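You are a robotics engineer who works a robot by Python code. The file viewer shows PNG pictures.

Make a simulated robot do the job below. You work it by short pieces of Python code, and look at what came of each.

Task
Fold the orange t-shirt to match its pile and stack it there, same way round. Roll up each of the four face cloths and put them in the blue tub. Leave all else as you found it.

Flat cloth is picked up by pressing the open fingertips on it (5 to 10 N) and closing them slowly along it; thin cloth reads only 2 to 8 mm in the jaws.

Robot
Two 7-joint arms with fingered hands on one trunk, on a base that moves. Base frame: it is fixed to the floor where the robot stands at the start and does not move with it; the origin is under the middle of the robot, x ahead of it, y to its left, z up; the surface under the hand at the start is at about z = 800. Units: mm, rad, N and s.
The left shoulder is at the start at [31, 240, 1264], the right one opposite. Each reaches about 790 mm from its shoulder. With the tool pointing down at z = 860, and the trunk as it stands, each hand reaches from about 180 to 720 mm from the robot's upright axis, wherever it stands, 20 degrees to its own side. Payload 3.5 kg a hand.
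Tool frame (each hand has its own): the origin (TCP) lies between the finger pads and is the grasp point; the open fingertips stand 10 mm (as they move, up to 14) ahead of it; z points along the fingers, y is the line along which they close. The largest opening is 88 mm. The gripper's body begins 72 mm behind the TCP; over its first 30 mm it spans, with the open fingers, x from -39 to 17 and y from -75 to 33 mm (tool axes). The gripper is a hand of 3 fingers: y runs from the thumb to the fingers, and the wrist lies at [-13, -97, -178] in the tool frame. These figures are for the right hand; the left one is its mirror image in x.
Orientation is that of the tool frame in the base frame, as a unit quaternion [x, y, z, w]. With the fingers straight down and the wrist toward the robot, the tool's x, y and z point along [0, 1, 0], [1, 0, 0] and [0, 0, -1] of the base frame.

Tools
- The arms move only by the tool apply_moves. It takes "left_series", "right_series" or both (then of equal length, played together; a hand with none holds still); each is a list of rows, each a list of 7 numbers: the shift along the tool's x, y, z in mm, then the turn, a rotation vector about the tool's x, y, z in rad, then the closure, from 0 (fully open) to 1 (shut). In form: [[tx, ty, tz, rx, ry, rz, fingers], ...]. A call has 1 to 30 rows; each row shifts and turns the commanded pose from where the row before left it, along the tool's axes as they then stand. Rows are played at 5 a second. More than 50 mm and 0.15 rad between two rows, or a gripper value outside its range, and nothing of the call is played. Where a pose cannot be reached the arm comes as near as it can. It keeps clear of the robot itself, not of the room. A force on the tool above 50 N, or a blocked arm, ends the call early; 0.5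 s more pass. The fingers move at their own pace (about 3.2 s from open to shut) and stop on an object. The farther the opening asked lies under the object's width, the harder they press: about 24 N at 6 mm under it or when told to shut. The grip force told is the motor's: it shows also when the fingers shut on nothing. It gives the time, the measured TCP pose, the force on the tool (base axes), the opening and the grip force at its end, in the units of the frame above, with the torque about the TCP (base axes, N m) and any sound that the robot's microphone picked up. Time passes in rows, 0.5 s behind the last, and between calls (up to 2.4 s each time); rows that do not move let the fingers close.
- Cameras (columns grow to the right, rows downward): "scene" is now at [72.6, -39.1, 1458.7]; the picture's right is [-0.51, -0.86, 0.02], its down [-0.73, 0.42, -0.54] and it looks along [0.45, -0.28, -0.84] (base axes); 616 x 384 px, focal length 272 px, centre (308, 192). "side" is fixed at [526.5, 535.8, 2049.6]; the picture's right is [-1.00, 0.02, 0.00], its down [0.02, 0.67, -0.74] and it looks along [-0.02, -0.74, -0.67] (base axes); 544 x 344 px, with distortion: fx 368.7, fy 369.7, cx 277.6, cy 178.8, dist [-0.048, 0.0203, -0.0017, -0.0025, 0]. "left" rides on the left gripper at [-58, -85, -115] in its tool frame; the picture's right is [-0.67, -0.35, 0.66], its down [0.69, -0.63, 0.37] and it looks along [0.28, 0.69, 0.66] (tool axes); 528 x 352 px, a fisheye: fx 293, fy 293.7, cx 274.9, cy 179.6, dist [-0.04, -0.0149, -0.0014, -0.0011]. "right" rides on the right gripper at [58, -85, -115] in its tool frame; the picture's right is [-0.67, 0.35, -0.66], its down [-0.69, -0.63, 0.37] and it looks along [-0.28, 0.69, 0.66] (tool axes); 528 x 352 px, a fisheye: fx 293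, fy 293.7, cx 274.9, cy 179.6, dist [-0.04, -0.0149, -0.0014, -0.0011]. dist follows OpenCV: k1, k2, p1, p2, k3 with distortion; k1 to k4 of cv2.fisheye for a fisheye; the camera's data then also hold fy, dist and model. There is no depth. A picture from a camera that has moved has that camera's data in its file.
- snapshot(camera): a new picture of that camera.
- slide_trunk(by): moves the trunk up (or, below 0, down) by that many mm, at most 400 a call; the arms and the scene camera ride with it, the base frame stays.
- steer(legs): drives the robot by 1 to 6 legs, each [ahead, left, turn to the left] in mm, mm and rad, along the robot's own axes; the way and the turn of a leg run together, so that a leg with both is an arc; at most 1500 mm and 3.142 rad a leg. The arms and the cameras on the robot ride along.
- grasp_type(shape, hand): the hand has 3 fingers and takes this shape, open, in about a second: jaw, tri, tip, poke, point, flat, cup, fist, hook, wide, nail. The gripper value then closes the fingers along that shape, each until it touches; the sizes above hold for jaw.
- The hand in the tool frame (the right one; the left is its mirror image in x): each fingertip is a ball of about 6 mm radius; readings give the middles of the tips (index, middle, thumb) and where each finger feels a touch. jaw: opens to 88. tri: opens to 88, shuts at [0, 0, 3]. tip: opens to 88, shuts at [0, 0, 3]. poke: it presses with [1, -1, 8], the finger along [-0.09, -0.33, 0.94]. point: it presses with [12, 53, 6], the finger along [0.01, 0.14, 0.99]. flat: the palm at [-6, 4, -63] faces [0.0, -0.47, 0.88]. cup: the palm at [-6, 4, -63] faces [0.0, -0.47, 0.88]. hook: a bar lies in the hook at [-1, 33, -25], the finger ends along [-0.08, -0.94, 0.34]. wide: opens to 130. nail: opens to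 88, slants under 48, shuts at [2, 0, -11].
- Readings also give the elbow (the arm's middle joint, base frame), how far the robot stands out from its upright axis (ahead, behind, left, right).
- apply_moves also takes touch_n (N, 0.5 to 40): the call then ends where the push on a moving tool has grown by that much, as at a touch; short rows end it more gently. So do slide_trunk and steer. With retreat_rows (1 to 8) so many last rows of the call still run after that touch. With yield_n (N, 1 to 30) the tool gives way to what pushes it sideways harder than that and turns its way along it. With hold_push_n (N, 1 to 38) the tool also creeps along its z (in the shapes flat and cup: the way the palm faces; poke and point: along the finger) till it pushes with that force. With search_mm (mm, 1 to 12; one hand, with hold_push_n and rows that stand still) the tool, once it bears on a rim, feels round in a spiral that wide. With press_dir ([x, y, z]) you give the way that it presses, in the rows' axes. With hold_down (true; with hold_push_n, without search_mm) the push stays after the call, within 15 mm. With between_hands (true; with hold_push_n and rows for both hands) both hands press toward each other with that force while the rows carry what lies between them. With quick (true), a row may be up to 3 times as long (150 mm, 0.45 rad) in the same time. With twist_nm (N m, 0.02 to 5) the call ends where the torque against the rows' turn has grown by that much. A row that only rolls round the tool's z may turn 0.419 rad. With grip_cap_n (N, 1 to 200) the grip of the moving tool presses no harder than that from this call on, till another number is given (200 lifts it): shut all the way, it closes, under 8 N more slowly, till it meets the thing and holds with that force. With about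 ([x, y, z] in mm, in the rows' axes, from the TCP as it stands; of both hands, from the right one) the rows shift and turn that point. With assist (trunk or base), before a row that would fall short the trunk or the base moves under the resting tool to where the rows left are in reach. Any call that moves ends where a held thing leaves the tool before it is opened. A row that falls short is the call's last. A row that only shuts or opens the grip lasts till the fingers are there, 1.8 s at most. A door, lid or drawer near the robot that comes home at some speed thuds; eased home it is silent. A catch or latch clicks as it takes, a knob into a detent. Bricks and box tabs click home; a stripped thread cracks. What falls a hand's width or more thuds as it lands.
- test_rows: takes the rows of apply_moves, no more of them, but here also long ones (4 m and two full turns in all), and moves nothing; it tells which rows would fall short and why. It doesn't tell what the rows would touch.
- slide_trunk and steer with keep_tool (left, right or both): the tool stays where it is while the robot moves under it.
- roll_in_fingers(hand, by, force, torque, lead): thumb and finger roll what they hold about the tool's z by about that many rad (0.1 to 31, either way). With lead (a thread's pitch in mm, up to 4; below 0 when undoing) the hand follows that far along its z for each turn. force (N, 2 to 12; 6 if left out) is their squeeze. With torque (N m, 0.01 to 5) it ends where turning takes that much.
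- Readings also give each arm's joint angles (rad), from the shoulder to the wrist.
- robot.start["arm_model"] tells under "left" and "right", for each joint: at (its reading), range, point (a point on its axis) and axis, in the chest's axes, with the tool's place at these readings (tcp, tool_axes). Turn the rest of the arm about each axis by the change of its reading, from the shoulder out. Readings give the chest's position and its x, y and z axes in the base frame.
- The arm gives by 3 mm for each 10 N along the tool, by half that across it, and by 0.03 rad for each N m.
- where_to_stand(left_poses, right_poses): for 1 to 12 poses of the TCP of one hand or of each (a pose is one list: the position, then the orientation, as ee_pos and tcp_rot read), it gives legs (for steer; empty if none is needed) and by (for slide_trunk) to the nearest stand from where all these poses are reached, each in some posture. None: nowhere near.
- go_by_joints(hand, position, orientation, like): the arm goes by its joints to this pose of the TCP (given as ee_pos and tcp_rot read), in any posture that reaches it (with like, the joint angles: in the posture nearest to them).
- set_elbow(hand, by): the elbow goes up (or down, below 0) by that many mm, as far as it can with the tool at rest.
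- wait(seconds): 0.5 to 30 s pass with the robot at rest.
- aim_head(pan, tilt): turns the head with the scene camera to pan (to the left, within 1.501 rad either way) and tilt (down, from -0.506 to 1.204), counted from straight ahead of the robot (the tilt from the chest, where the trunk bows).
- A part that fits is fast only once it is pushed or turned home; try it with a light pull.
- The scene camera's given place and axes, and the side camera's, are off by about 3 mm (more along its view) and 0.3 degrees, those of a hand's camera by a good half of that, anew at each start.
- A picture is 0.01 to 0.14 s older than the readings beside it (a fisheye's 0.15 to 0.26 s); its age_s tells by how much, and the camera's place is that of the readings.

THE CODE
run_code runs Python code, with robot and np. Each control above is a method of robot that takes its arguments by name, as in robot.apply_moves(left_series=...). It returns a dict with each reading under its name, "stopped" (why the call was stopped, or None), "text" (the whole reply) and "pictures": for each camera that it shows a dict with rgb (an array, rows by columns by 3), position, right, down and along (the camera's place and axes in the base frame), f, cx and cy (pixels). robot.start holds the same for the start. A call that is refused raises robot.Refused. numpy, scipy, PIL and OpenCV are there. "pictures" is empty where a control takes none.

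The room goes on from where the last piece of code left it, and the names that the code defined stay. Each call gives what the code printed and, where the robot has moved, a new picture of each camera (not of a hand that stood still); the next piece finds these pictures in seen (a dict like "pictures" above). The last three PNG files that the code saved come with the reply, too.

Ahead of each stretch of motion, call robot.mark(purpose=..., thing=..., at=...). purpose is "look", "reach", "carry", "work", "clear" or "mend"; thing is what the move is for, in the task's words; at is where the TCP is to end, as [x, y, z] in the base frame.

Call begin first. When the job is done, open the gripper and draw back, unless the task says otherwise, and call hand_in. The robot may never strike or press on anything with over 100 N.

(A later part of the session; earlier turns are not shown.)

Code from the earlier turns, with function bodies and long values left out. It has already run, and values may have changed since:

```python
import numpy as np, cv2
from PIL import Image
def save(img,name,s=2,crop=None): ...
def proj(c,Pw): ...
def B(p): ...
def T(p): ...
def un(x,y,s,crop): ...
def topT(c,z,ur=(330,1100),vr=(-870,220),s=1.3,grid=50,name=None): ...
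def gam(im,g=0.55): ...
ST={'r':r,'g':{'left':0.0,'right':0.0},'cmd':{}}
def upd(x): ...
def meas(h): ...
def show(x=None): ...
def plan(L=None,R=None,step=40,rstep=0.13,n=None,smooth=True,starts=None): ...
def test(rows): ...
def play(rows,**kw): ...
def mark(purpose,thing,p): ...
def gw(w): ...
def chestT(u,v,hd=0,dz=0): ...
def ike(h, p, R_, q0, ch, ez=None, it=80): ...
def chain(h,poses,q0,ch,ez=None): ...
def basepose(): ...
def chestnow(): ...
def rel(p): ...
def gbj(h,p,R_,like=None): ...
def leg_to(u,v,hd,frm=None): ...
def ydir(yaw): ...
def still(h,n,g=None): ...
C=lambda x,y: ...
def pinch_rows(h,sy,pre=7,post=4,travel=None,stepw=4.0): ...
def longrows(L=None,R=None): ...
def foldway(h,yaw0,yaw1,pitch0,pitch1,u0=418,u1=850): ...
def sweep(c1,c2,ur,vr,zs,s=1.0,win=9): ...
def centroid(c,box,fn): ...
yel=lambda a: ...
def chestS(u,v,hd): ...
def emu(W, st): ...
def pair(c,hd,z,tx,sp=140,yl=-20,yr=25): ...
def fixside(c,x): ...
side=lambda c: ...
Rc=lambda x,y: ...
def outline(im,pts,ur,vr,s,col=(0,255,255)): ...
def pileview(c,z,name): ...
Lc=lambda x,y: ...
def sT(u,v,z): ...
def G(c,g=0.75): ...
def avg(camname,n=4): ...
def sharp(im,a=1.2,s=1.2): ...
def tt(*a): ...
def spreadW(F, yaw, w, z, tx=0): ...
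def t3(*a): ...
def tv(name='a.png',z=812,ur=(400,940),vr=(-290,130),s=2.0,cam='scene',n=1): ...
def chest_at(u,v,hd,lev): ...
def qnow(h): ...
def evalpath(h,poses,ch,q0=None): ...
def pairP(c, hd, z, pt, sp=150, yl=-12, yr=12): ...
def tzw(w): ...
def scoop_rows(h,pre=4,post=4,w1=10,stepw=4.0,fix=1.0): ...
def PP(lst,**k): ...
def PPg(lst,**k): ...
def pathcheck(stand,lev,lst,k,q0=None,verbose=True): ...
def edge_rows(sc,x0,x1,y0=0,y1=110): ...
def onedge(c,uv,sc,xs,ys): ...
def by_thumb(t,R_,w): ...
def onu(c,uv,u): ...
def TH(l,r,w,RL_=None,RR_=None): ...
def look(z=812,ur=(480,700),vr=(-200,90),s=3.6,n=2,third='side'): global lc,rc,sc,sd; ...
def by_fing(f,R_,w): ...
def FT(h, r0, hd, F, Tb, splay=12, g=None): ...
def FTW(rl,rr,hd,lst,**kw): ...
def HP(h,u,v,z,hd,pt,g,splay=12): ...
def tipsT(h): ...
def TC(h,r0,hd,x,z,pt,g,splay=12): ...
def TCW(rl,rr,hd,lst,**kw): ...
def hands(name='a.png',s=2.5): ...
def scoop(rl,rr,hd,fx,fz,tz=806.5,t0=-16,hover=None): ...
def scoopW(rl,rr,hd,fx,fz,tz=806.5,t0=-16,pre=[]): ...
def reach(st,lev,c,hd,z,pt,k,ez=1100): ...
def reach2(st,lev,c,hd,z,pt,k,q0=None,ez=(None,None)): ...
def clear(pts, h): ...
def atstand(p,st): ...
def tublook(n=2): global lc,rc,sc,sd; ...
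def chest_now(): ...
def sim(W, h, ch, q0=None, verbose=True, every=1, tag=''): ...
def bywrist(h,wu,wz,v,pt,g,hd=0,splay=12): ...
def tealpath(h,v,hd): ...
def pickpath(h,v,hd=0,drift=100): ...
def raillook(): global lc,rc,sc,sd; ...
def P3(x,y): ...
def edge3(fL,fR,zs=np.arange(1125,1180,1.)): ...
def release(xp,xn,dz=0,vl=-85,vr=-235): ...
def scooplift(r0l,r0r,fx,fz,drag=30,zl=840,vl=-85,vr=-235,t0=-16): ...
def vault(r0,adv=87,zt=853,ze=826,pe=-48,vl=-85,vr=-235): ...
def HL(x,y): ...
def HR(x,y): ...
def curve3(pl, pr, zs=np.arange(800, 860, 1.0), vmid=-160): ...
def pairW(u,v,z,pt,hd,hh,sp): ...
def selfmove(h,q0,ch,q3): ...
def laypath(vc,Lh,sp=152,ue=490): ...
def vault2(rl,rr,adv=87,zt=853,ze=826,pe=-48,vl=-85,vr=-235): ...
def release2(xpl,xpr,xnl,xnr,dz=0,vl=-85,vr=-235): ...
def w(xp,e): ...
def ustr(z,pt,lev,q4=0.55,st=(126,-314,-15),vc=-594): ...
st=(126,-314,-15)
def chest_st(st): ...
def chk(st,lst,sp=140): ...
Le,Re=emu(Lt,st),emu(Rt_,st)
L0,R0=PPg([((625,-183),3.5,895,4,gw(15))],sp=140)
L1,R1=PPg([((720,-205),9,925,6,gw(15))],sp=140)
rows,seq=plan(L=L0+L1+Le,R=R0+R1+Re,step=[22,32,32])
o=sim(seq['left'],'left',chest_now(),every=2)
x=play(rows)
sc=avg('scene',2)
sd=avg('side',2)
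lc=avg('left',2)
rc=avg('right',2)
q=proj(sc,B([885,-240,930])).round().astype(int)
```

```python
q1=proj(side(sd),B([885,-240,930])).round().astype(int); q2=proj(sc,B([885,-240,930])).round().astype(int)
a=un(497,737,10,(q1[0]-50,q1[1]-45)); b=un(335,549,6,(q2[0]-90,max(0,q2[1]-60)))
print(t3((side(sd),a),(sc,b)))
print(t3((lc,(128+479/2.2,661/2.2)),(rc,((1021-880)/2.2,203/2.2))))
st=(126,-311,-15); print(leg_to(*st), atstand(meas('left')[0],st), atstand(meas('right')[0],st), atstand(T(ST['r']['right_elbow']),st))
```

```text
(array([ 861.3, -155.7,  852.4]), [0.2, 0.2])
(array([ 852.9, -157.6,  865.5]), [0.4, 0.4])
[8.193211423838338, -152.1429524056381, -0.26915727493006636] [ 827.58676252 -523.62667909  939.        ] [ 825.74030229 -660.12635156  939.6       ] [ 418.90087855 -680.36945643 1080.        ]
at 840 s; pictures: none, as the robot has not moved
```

```python
chk(st,[((862,-592),975,20),((866,-592),975,20),((868,-592),925,22),((842,-593),875,15),((816,-594),840,8),((804,-594),822,5),((805,-594),860,3),((812,-594),900,4),((818,-594),935,5)])
Lt,Rt_=PPg([((866,-592),0,975,20,gw(15))],sp=138)
Le,Re=emu(Lt,st),emu(Rt_,st); print(Le[0][0],Re[0][0])
rows,seq=plan(L=Le,R=Re,step=15); test(rows)
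o=sim(seq['right'],'right',chest_now(),every=3); print(atstand(o[-1][2][3],st))
```

```text
(862, -592) 975 20  | e0 q4 0.48 elb [ 526. -273. 1105.] | e0 q4 0.55 elb [ 429. -669. 1088.]
(866, -592) 975 20  | e0 q4 0.40 elb [ 520. -281. 1110.] | e0 q4 0.47 elb [ 434. -659. 1095.]
(868, -592) 925 22  | e0 q4 0.27 elb [ 508. -294. 1089.] | e0 q4 0.42 elb [ 432. -653. 1070.]
(842, -593) 875 15  | e0 q4 0.33 elb [ 508. -288. 1068.] | e0 q4 0.50 elb [ 422. -663. 1047.]
(816, -594) 840 8  | e0 q4 0.35 elb [ 506. -286. 1055.] | e0 q4 0.55 elb [ 415. -670. 1034.]
(804, -594) 822 5  | e0 q4 0.34 elb [ 502. -288. 1049.] | e0 q4 0.56 elb [ 413. -671. 1027.]
(805, -594) 860 3  | e0 q4 0.45 elb [ 515. -277. 1062.] | e0 q4 0.59 elb [ 417. -675. 1046.]
(812, -594) 900 4  | e0 q4 0.50 elb [ 522. -273. 1078.] | e0 q4 0.61 elb [ 421. -678. 1064.]
(818, -594) 935 5  | e0 q4 0.51 elb [ 525. -273. 1095.] | e0 q4 0.60 elb [ 425. -677. 1082.]
[ 906.87427444 -167.09218329  975.        ] [ 943.57111688 -300.12353957  975.        ]
4 rows; ['every row is in reach']
 r 2 [ 934. -303.  966.] e0 m0.50 [ 1.5  0.5 -0.6  0.5  1.4 -0.9 -0.1] elb [ 525. -421. 1089.] wr [ 807. -371. 1109.] pile 194 rim 229 wall 349
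 r 3 [ 944. -300.  975.] e0 m0.44 [ 1.5  0.4 -0.6  0.5  1.4 -0.8 -0.2] elb [ 526. -413. 1094.] wr [ 810. -371. 1111.] pile 199 rim 233 wall 357
[ 433.75017409 -659.15391493 1094.34950151]
at 840 s; pictures: scene, side
```

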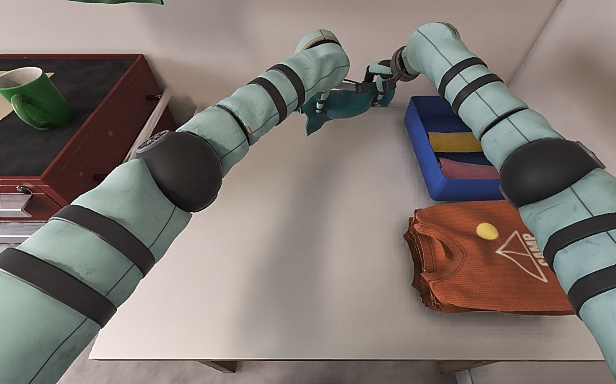

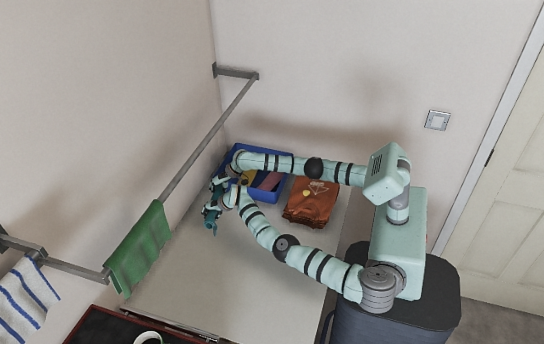

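```python
x=play(rows)
e=atstand(T(x['right_elbow']),st); print('elbow at stand',e,x['stopped'])
if e[1]>-682 and not x['stopped']:
    x=upd(robot.steer(legs=[leg_to(*st)]))
show(); tublook()
```

```text
elbow at stand [ 429.52886985 -658.64284139 1096.        ] None
t 843.8 stopped: None
left p [ 865.3 -523.6  975.5] y [ 0.92 -0.21  0.34] z [ 0.34  0.   -0.94] F [ 1.9 -0.7 -0.8] w 11.3 f 0.6 elb [ 516. -280. 1112.] q [1.716, 0.079, -0.934, 0.415, 0.717, -1.117, 1.229]
right p [ 864.5 -660.6  975.1] y [0.92 0.21 0.33] z [ 0.34  0.   -0.94] F [-2.1  2.1  0.3] w 9.9 f 0.9 elb [ 428. -659. 1096.] q [1.536, 0.449, -0.613, 0.485, 1.386, -0.852, -0.138]
base [ 120. -306.] -15.5 chest [ 152. -317. 1119.] [0.8115, -0.5562, -0.1792] [-197.0, 257.0] [840.0, 260.0, 310.0, 330.0]
  > stops so far: 1
at 845 s; pictures: scene, right, left, side, b.png, c.png, a.png
```

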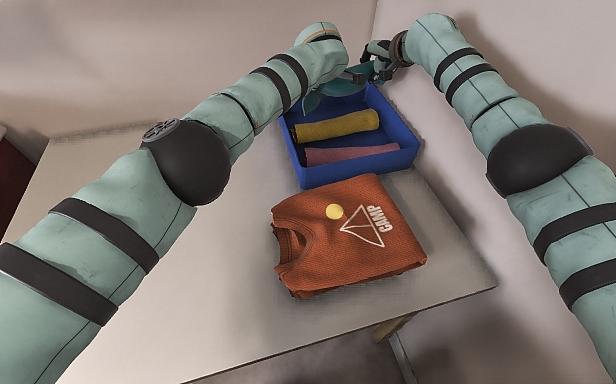

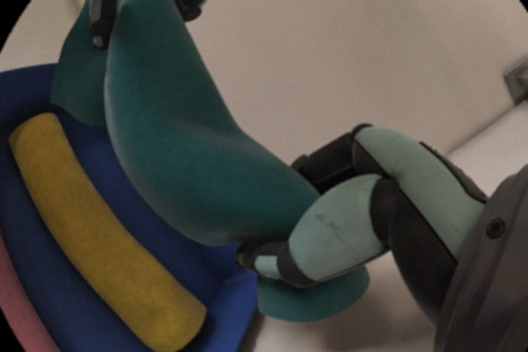

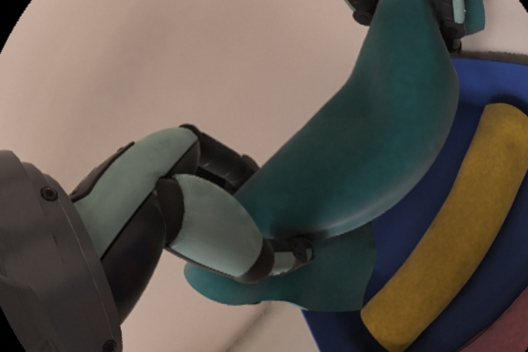

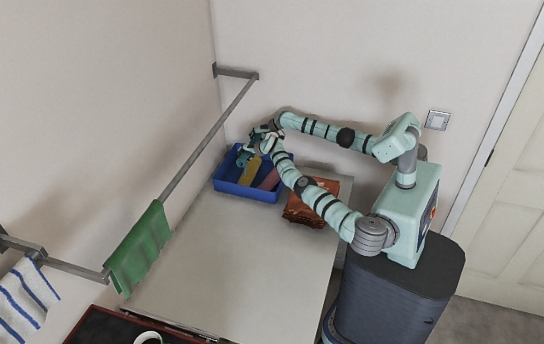

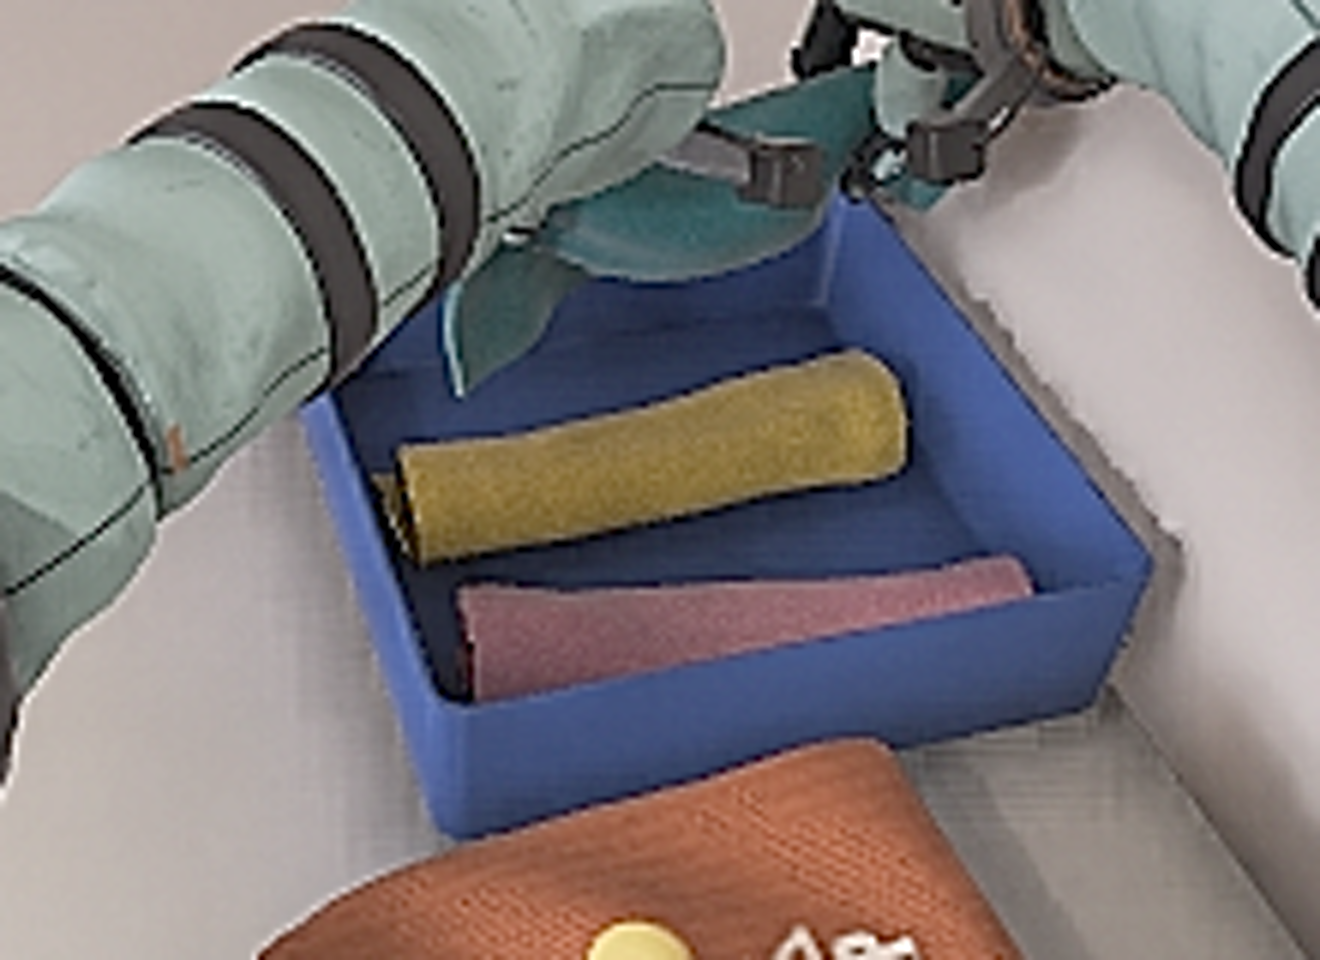

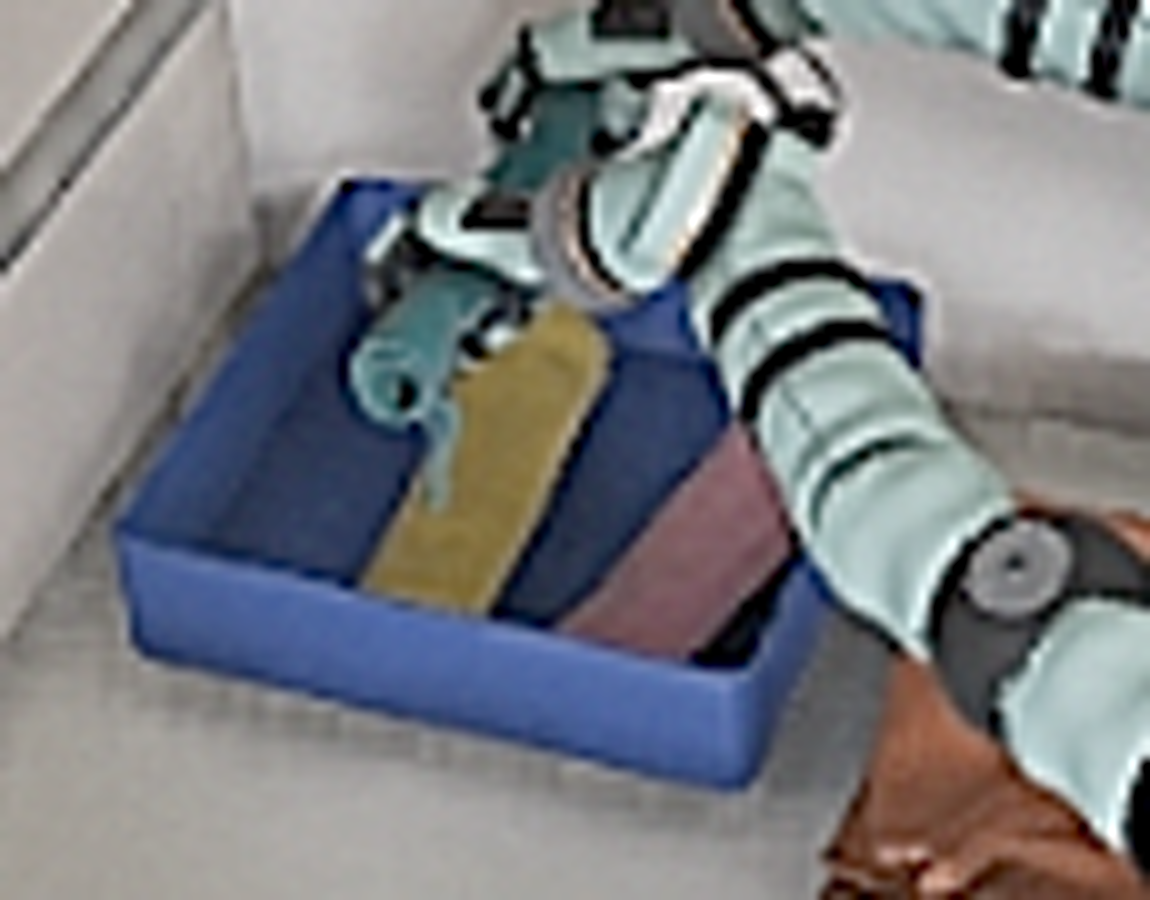

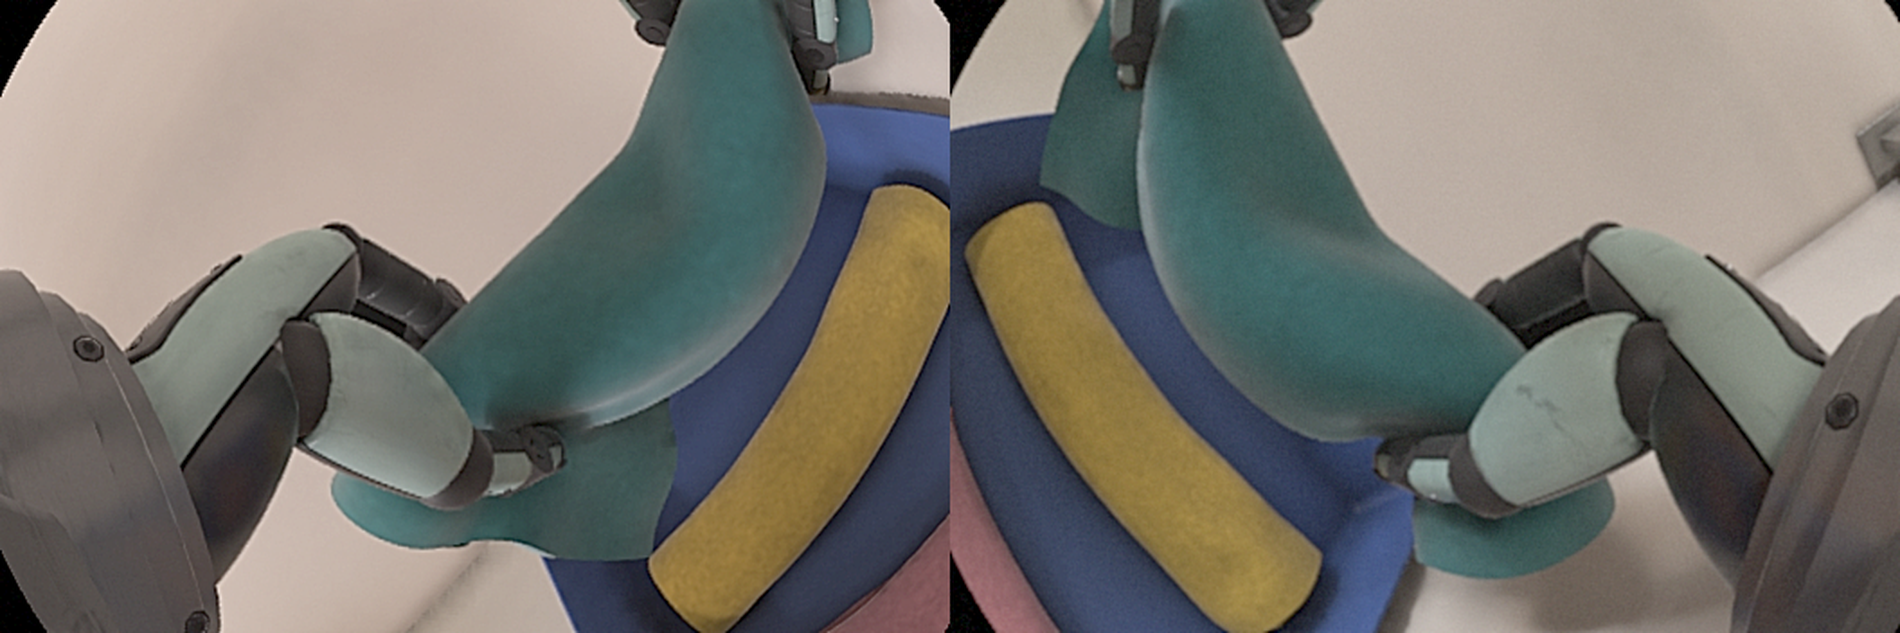

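```python
d=dict(sc); d['rgb']=gam(sharp(sc['rgb'],.6),0.7); a=topT(d,880,(670,1030),(-770,-420),1.7,grid=50); b=topT(d,822,(670,1030),(-770,-420),1.7,grid=50)
d=side(sd); d=dict(d); d['rgb']=gam(sharp(sd['rgb']),0.7); c_=topT(d,822,(670,1030),(-770,-420),1.7,grid=50)
Image.fromarray(np.hstack([a,b,c_]).astype(np.uint8)).save('a.png')
q2=proj(sc,B([850,-595,830])).round().astype(int); q1=proj(side(sd),B([840,-595,850])).round().astype(int)
print(t3((side(sd),un(436,512,10,(q1[0]-55,q1[1]-45))),(sc,un(461,397,6,(q2[0]-110,max(0,q2[1]-80))))))
print('left end',t3((lc,(333/1.8,490/1.8)),(side(sd),un(352,375,10,(q1[0]-55,q1[1]-45)))))
b0,h0=basepose(); st=(b0[0],b0[1],h0)
chk(st,[((864,-592),925,22),((840,-593),875,15),((814,-594),840,8),((803,-594),822,5),((804,-594),860,3),((811,-594),900,4),((817,-594),935,5)],sp=138)
```

```text
(array([ 861.1, -501.6,  888.8]), [0.4, 0.4])
left end (array([ 879.3, -462.8, 1003.2]), [3.0, 3.0])
(864, -592) 925 22  | e0 q4 0.34 elb [ 511. -288. 1085.] | e0 q4 0.48 elb [ 427. -659. 1064.]
(840, -593) 875 15  | e0 q4 0.31 elb [ 504. -291. 1069.] | e0 q4 0.52 elb [ 420. -664. 1045.]
(814, -594) 840 8  | e0 q4 0.33 elb [ 502. -289. 1055.] | e0 q4 0.56 elb [ 413. -671. 1032.]
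(803, -594) 822 5  | e0 q4 0.27 elb [ 495. -296. 1053.] | e0 q4 0.55 elb [ 412. -669. 1027.]
(804, -594) 860 3  | e0 q4 0.42 elb [ 511. -281. 1064.] | e0 q4 0.59 elb [ 416. -674. 1047.]
(811, -594) 900 4  | e0 q4 0.47 elb [ 518. -276. 1079.] | e0 q4 0.61 elb [ 420. -676. 1065.]
(817, -594) 935 5  | e0 q4 0.48 elb [ 521. -276. 1096.] | e0 q4 0.60 elb [ 424. -676. 1082.]
at 845 s; pictures: a.png
```

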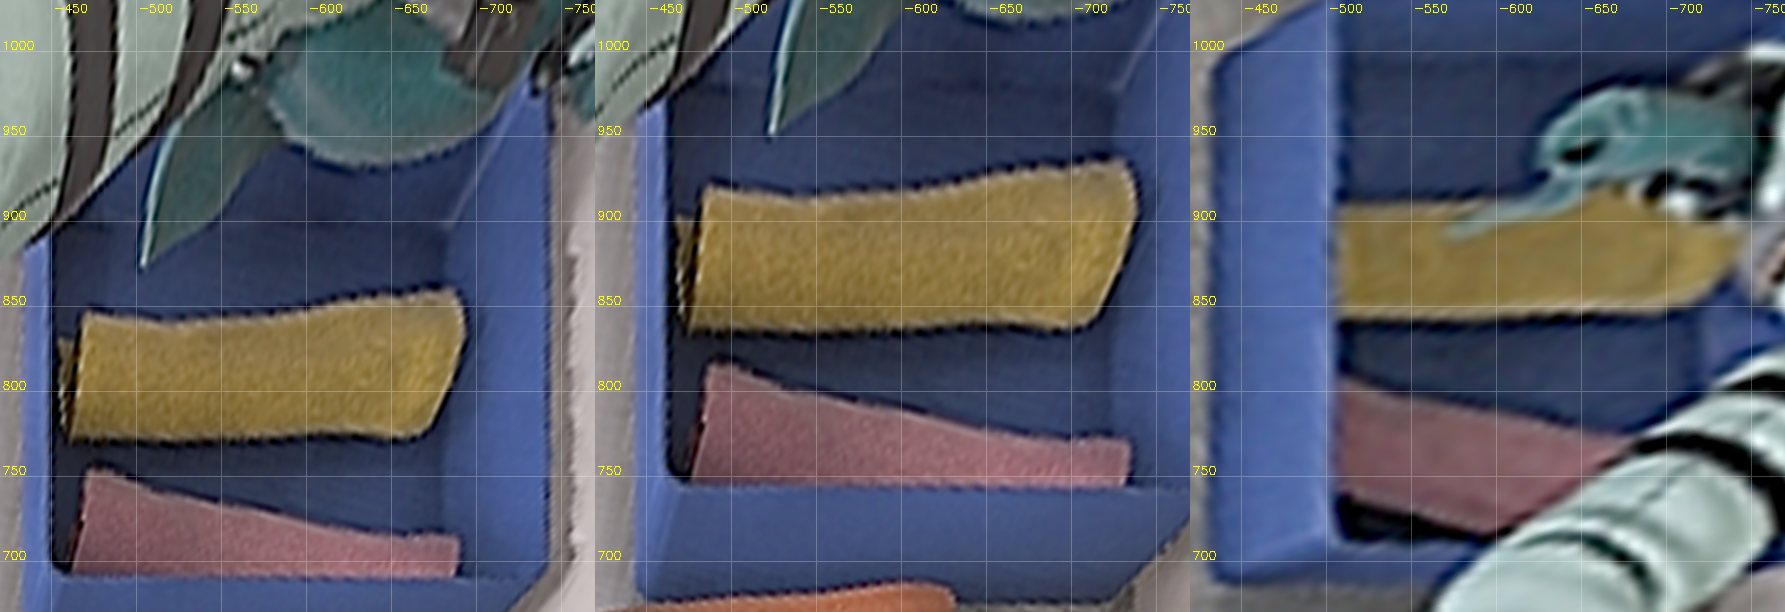

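```python
g=gw(15)
L,R=PPg([((866,-593),0,930,22,g),((862,-594),0,905,21,g),((840,-594),0,876,15,g),((822,-594),0,852,10,g)],sp=138)
rows,seq=plan(L=L,R=R,step=[18,13,12,10]); test(rows)
o=sim(seq['right'],'right',chest_now(),every=2)
if min(a[2][3][1] for a in o)>-685:
    mark('carry','teal face cloth roll',(803,-525,822))
    x=play(rows); show(); tublook()
```

```text
12 rows; ['every row is in reach']
 r 1 [ 866. -662.  944.] e0 m0.42 [ 1.5  0.4 -0.6  0.5  1.4 -0.7 -0.2] elb [ 431. -656. 1078.] wr [ 716. -694. 1076.] pile 190 rim 197 wall 76
 r 3 [ 865. -663.  916.] e0 m0.37 [ 1.5  0.4 -0.6  0.4  1.4 -0.7 -0.3] elb [ 431. -651. 1067.] wr [ 714. -695. 1048.] pile 176 rim 168 wall 75
 r 5 [ 858. -663.  897.] e0 m0.35 [ 1.4  0.4 -0.6  0.4  1.4 -0.7 -0.3] elb [ 430. -649. 1061.] wr [ 712. -696. 1033.] pile 165 rim 154 wall 74
 r 7 [ 846. -663.  883.] e0 m0.45 [ 1.4  0.4 -0.6  0.5  1.4 -0.8 -0.2] elb [ 423. -660. 1050.] wr [ 707. -696. 1027.] pile 161 rim 147 wall 74
 r 9 [ 834. -663.  868.] e0 m0.49 [ 1.4  0.4 -0.6  0.5  1.4 -0.8 -0.1] elb [ 419. -666. 1043.] wr [ 703. -696. 1020.] pile 155 rim 140 wall 74
 r 11 [ 822. -663.  852.] e0 m0.52 [ 1.3  0.4 -0.7  0.6  1.4 -0.9 -0.1] elb [ 415. -669. 1037.] wr [ 700. -696. 1011.] pile 148 rim 131 wall 74
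t 848.1 stopped: None
left p [ 821.9 -524.6  851.3] y [ 0.96 -0.2   0.17] z [ 0.17  0.   -0.99] F [ 1.3 -1.5  0.8] w 11.3 f 0.5 elb [ 505. -281. 1060.] q [1.562, 0.012, -1.009, 0.394, 0.78, -1.073, 1.272]
right p [ 822.6 -663.6  851.7] y [0.96 0.2  0.17] z [ 0.18  0.   -0.98] F [-2.   2.3 -0.7] w 9.9 f 0.6 elb [ 411. -669. 1037.] q [1.344, 0.436, -0.639, 0.565, 1.34, -0.873, -0.082]
base [ 120. -306.] -15.5 chest [ 152. -317. 1119.] [0.8116, -0.5561, -0.1791] [-197.0, 257.0] [810.0, 260.0, 310.0, 350.0]
  > left joints allow a turn about the tool's z of: [0.698, 0.0]
  > right joints allow a turn about the tool's z of: [1.047, 0.0]
  > stops so far: 1
at 848 s; pictures: scene, right, left, side, b.png, c.png, a.png
```

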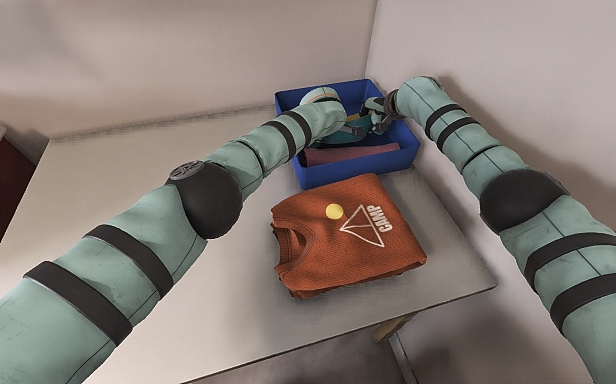

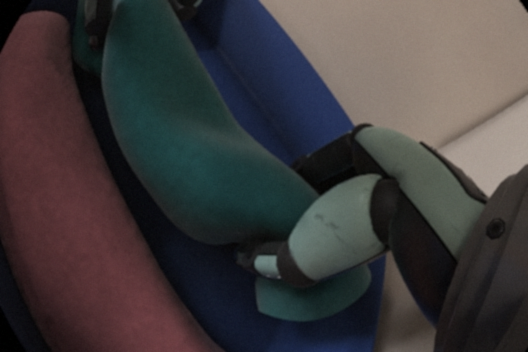

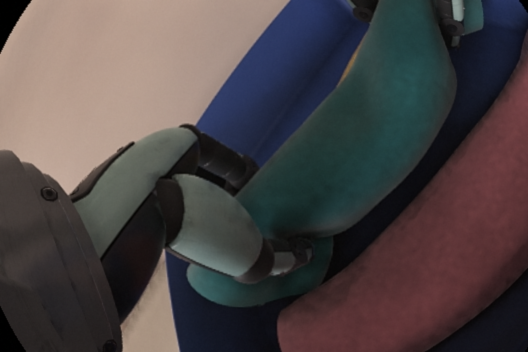

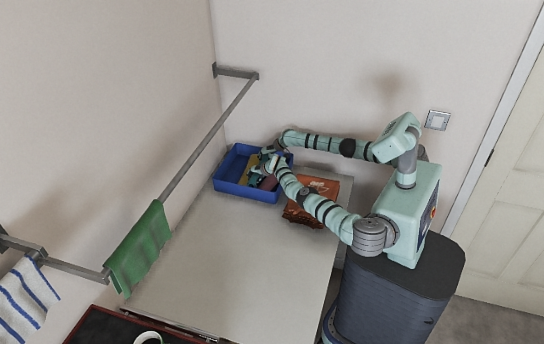

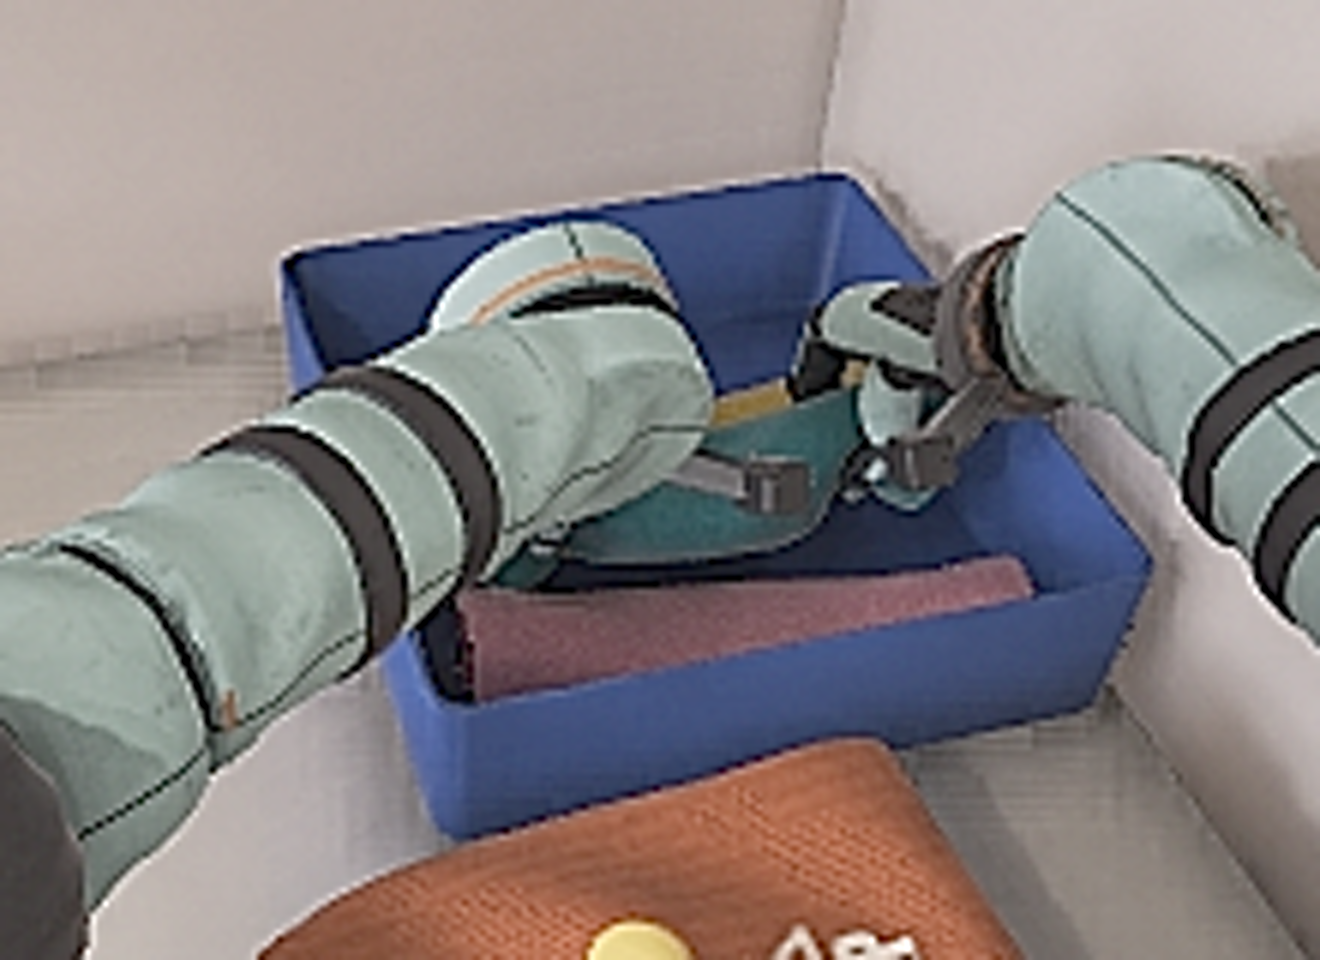

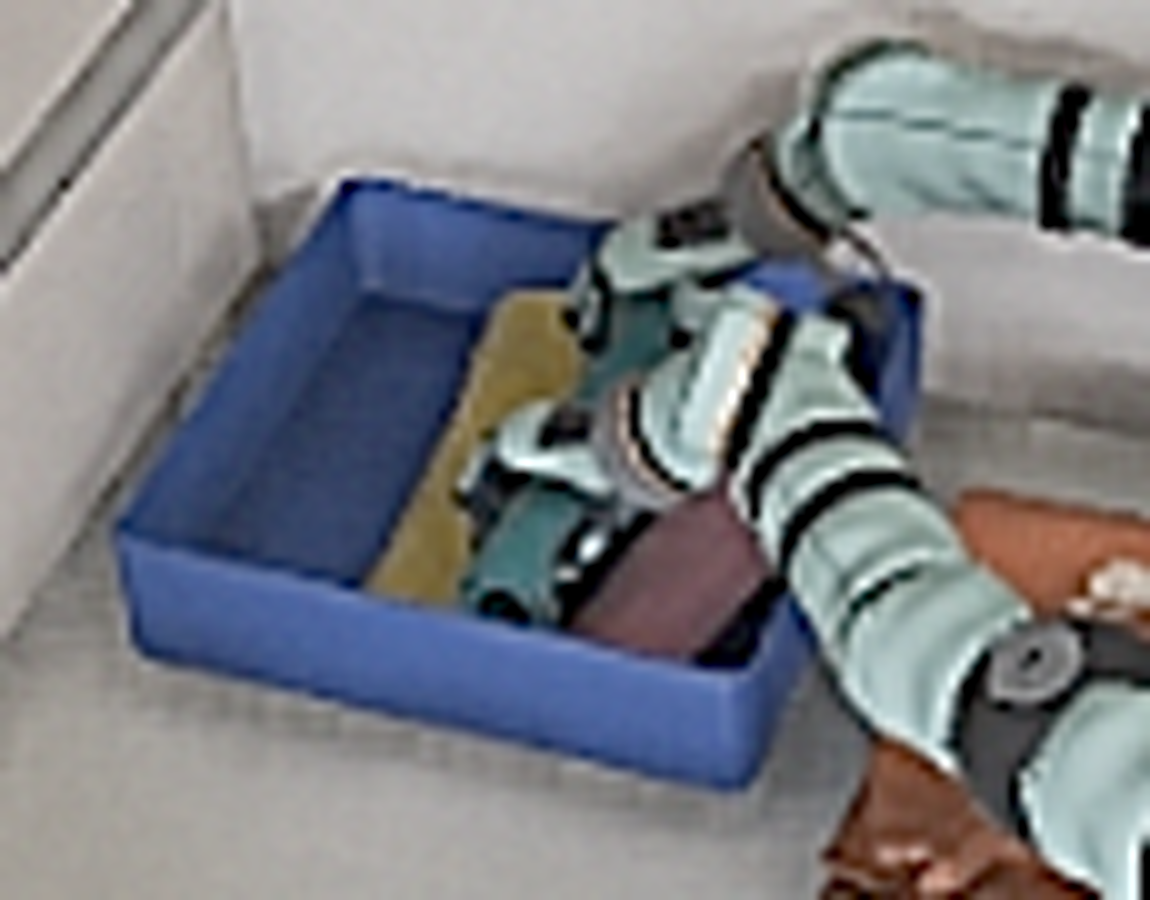

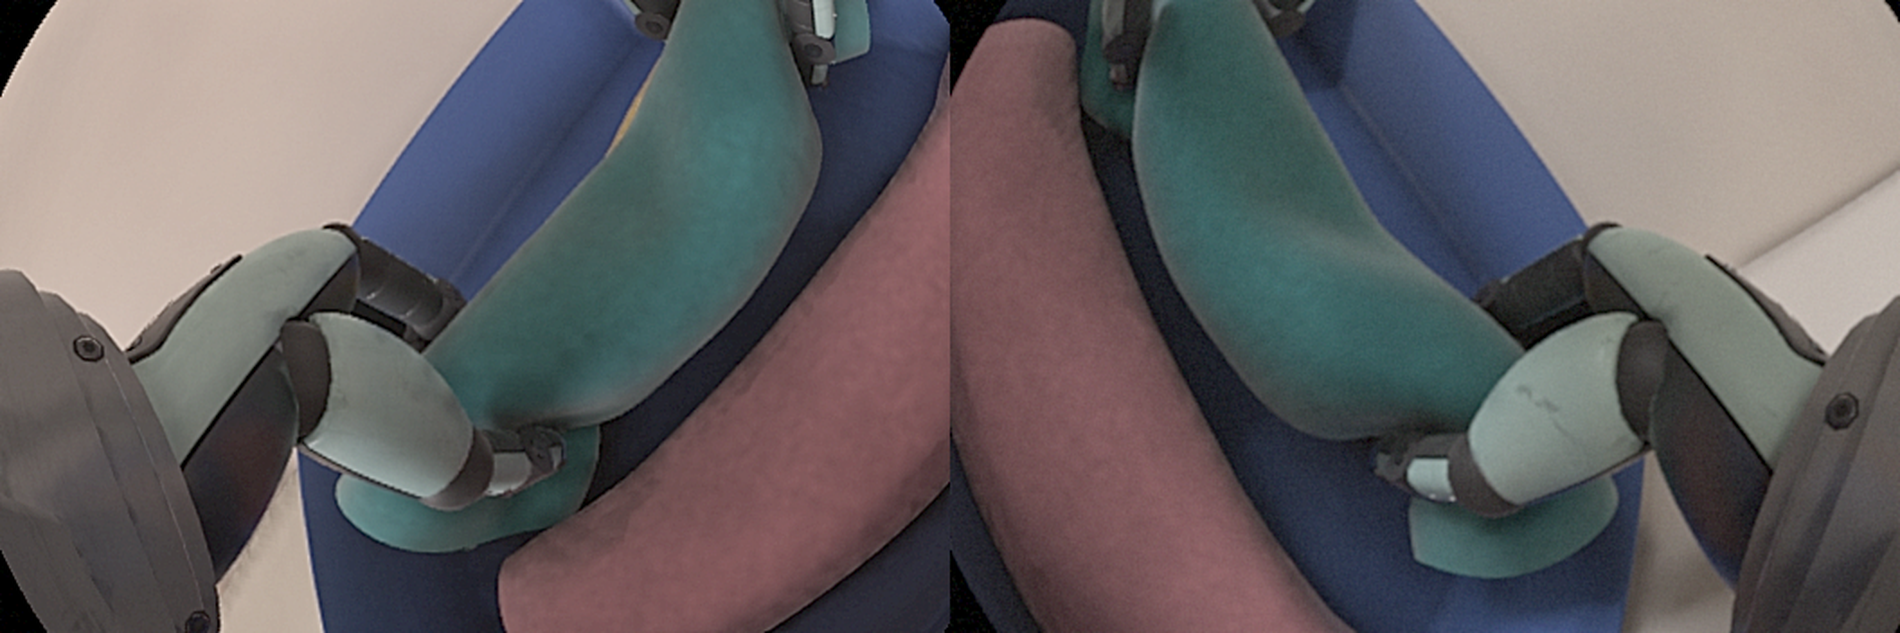

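```python
L,R=PPg([((816,-594),0,834,9,g),((811,-594),0,824,7,g),((803,-594),0,821,5,g)],sp=138)
rows,seq=plan(L=L,R=R,step=[9,6,5]); test(rows)
o=sim(seq['right'],'right',chest_now(),every=2); o2=sim(seq['left'],'left',chest_now(),every=2)
if min(a[2][3][1] for a in o)>-685:
    x=play(rows); show(); tublook()
```

```text
7 rows; ['every row is in reach']
 r 1 [ 818. -663.  840.] e0 m0.51 [ 1.3  0.4 -0.6  0.5  1.3 -0.9 -0.1] elb [ 414. -667. 1031.] wr [ 698. -696. 1000.] pile 140 rim 120 wall 74
 r 3 [ 814. -663.  828.] e0 m0.48 [ 1.3  0.4 -0.6  0.5  1.4 -0.9 -0.1] elb [ 415. -664. 1029.] wr [ 698. -696.  991.] pile 134 rim 111 wall 74
 r 5 [ 807. -663.  822.] e0 m0.48 [ 1.3  0.4 -0.6  0.5  1.4 -0.9 -0.1] elb [ 414. -664. 1028.] wr [ 697. -696.  989.] pile 132 rim 109 wall 74
 r 6 [ 803. -663.  821.] e0 m0.51 [ 1.3  0.4 -0.6  0.5  1.4 -0.9 -0.1] elb [ 412. -668. 1026.] wr [ 696. -696.  990.] pile 133 rim 110 wall 74
 l 1 [ 818. -525.  839.] e0 m0.16 [ 1.6 -0.1 -1.   0.2  0.8 -1.   1.2] elb [ 491. -304. 1063.] wr [ 698. -493. 1000.] pile 119 rim 120 wall 277
 l 3 [ 814. -525.  828.] e1 m0.16 [ 1.6 -0.1 -1.1  0.2  0.9 -0.9  1.2] elb [ 490. -303. 1058.] wr [ 697. -491.  992.] pile 111 rim 112 wall 279
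 l 5 [ 807. -525.  822.] e1 m0.16 [ 1.6 -0.1 -1.2  0.2  1.1 -0.9  1.2] elb [ 490. -303. 1057.] wr [ 696. -491.  989.] pile 109 rim 109 wall 279
 l 6 [ 803. -525.  821.] e0 m0.16 [ 1.6 -0.1 -1.3  0.2  1.1 -1.   1.2] elb [ 490. -304. 1058.] wr [ 696. -492.  990.] pile 109 rim 110 wall 278
t 850.2 stopped: None
left p [ 803.4 -524.6  822.4] y [ 0.97 -0.21  0.09] z [ 0.09 -0.   -1.  ] F [ 3.7 -1.5  2. ] w 11.3 f 0.9 elb [ 502. -279. 1047.] q [1.518, 0.002, -0.981, 0.407, 0.808, -1.087, 1.253]
right p [ 802.7 -663.2  821.3] y [0.97 0.21 0.09] z [ 0.09 -0.   -1.  ] F [-0.1  1.8  1.3] w 9.9 f 0.5 elb [ 407. -670. 1026.] q [1.309, 0.433, -0.648, 0.574, 1.344, -0.937, -0.052]
base [ 120. -306.] -15.5 chest [ 151. -317. 1119.] [0.8117, -0.5561, -0.1786] [-197.0, 257.0] [790.0, 260.0, 310.0, 350.0]
  > left joints allow a turn about the tool's z of: [0.524, 0.0]
  > right joints allow a turn about the tool's z of: [1.047, 0.0]
  > stops so far: 1
at 850 s; pictures: scene, right, left, side, b.png, c.png, a.png
```

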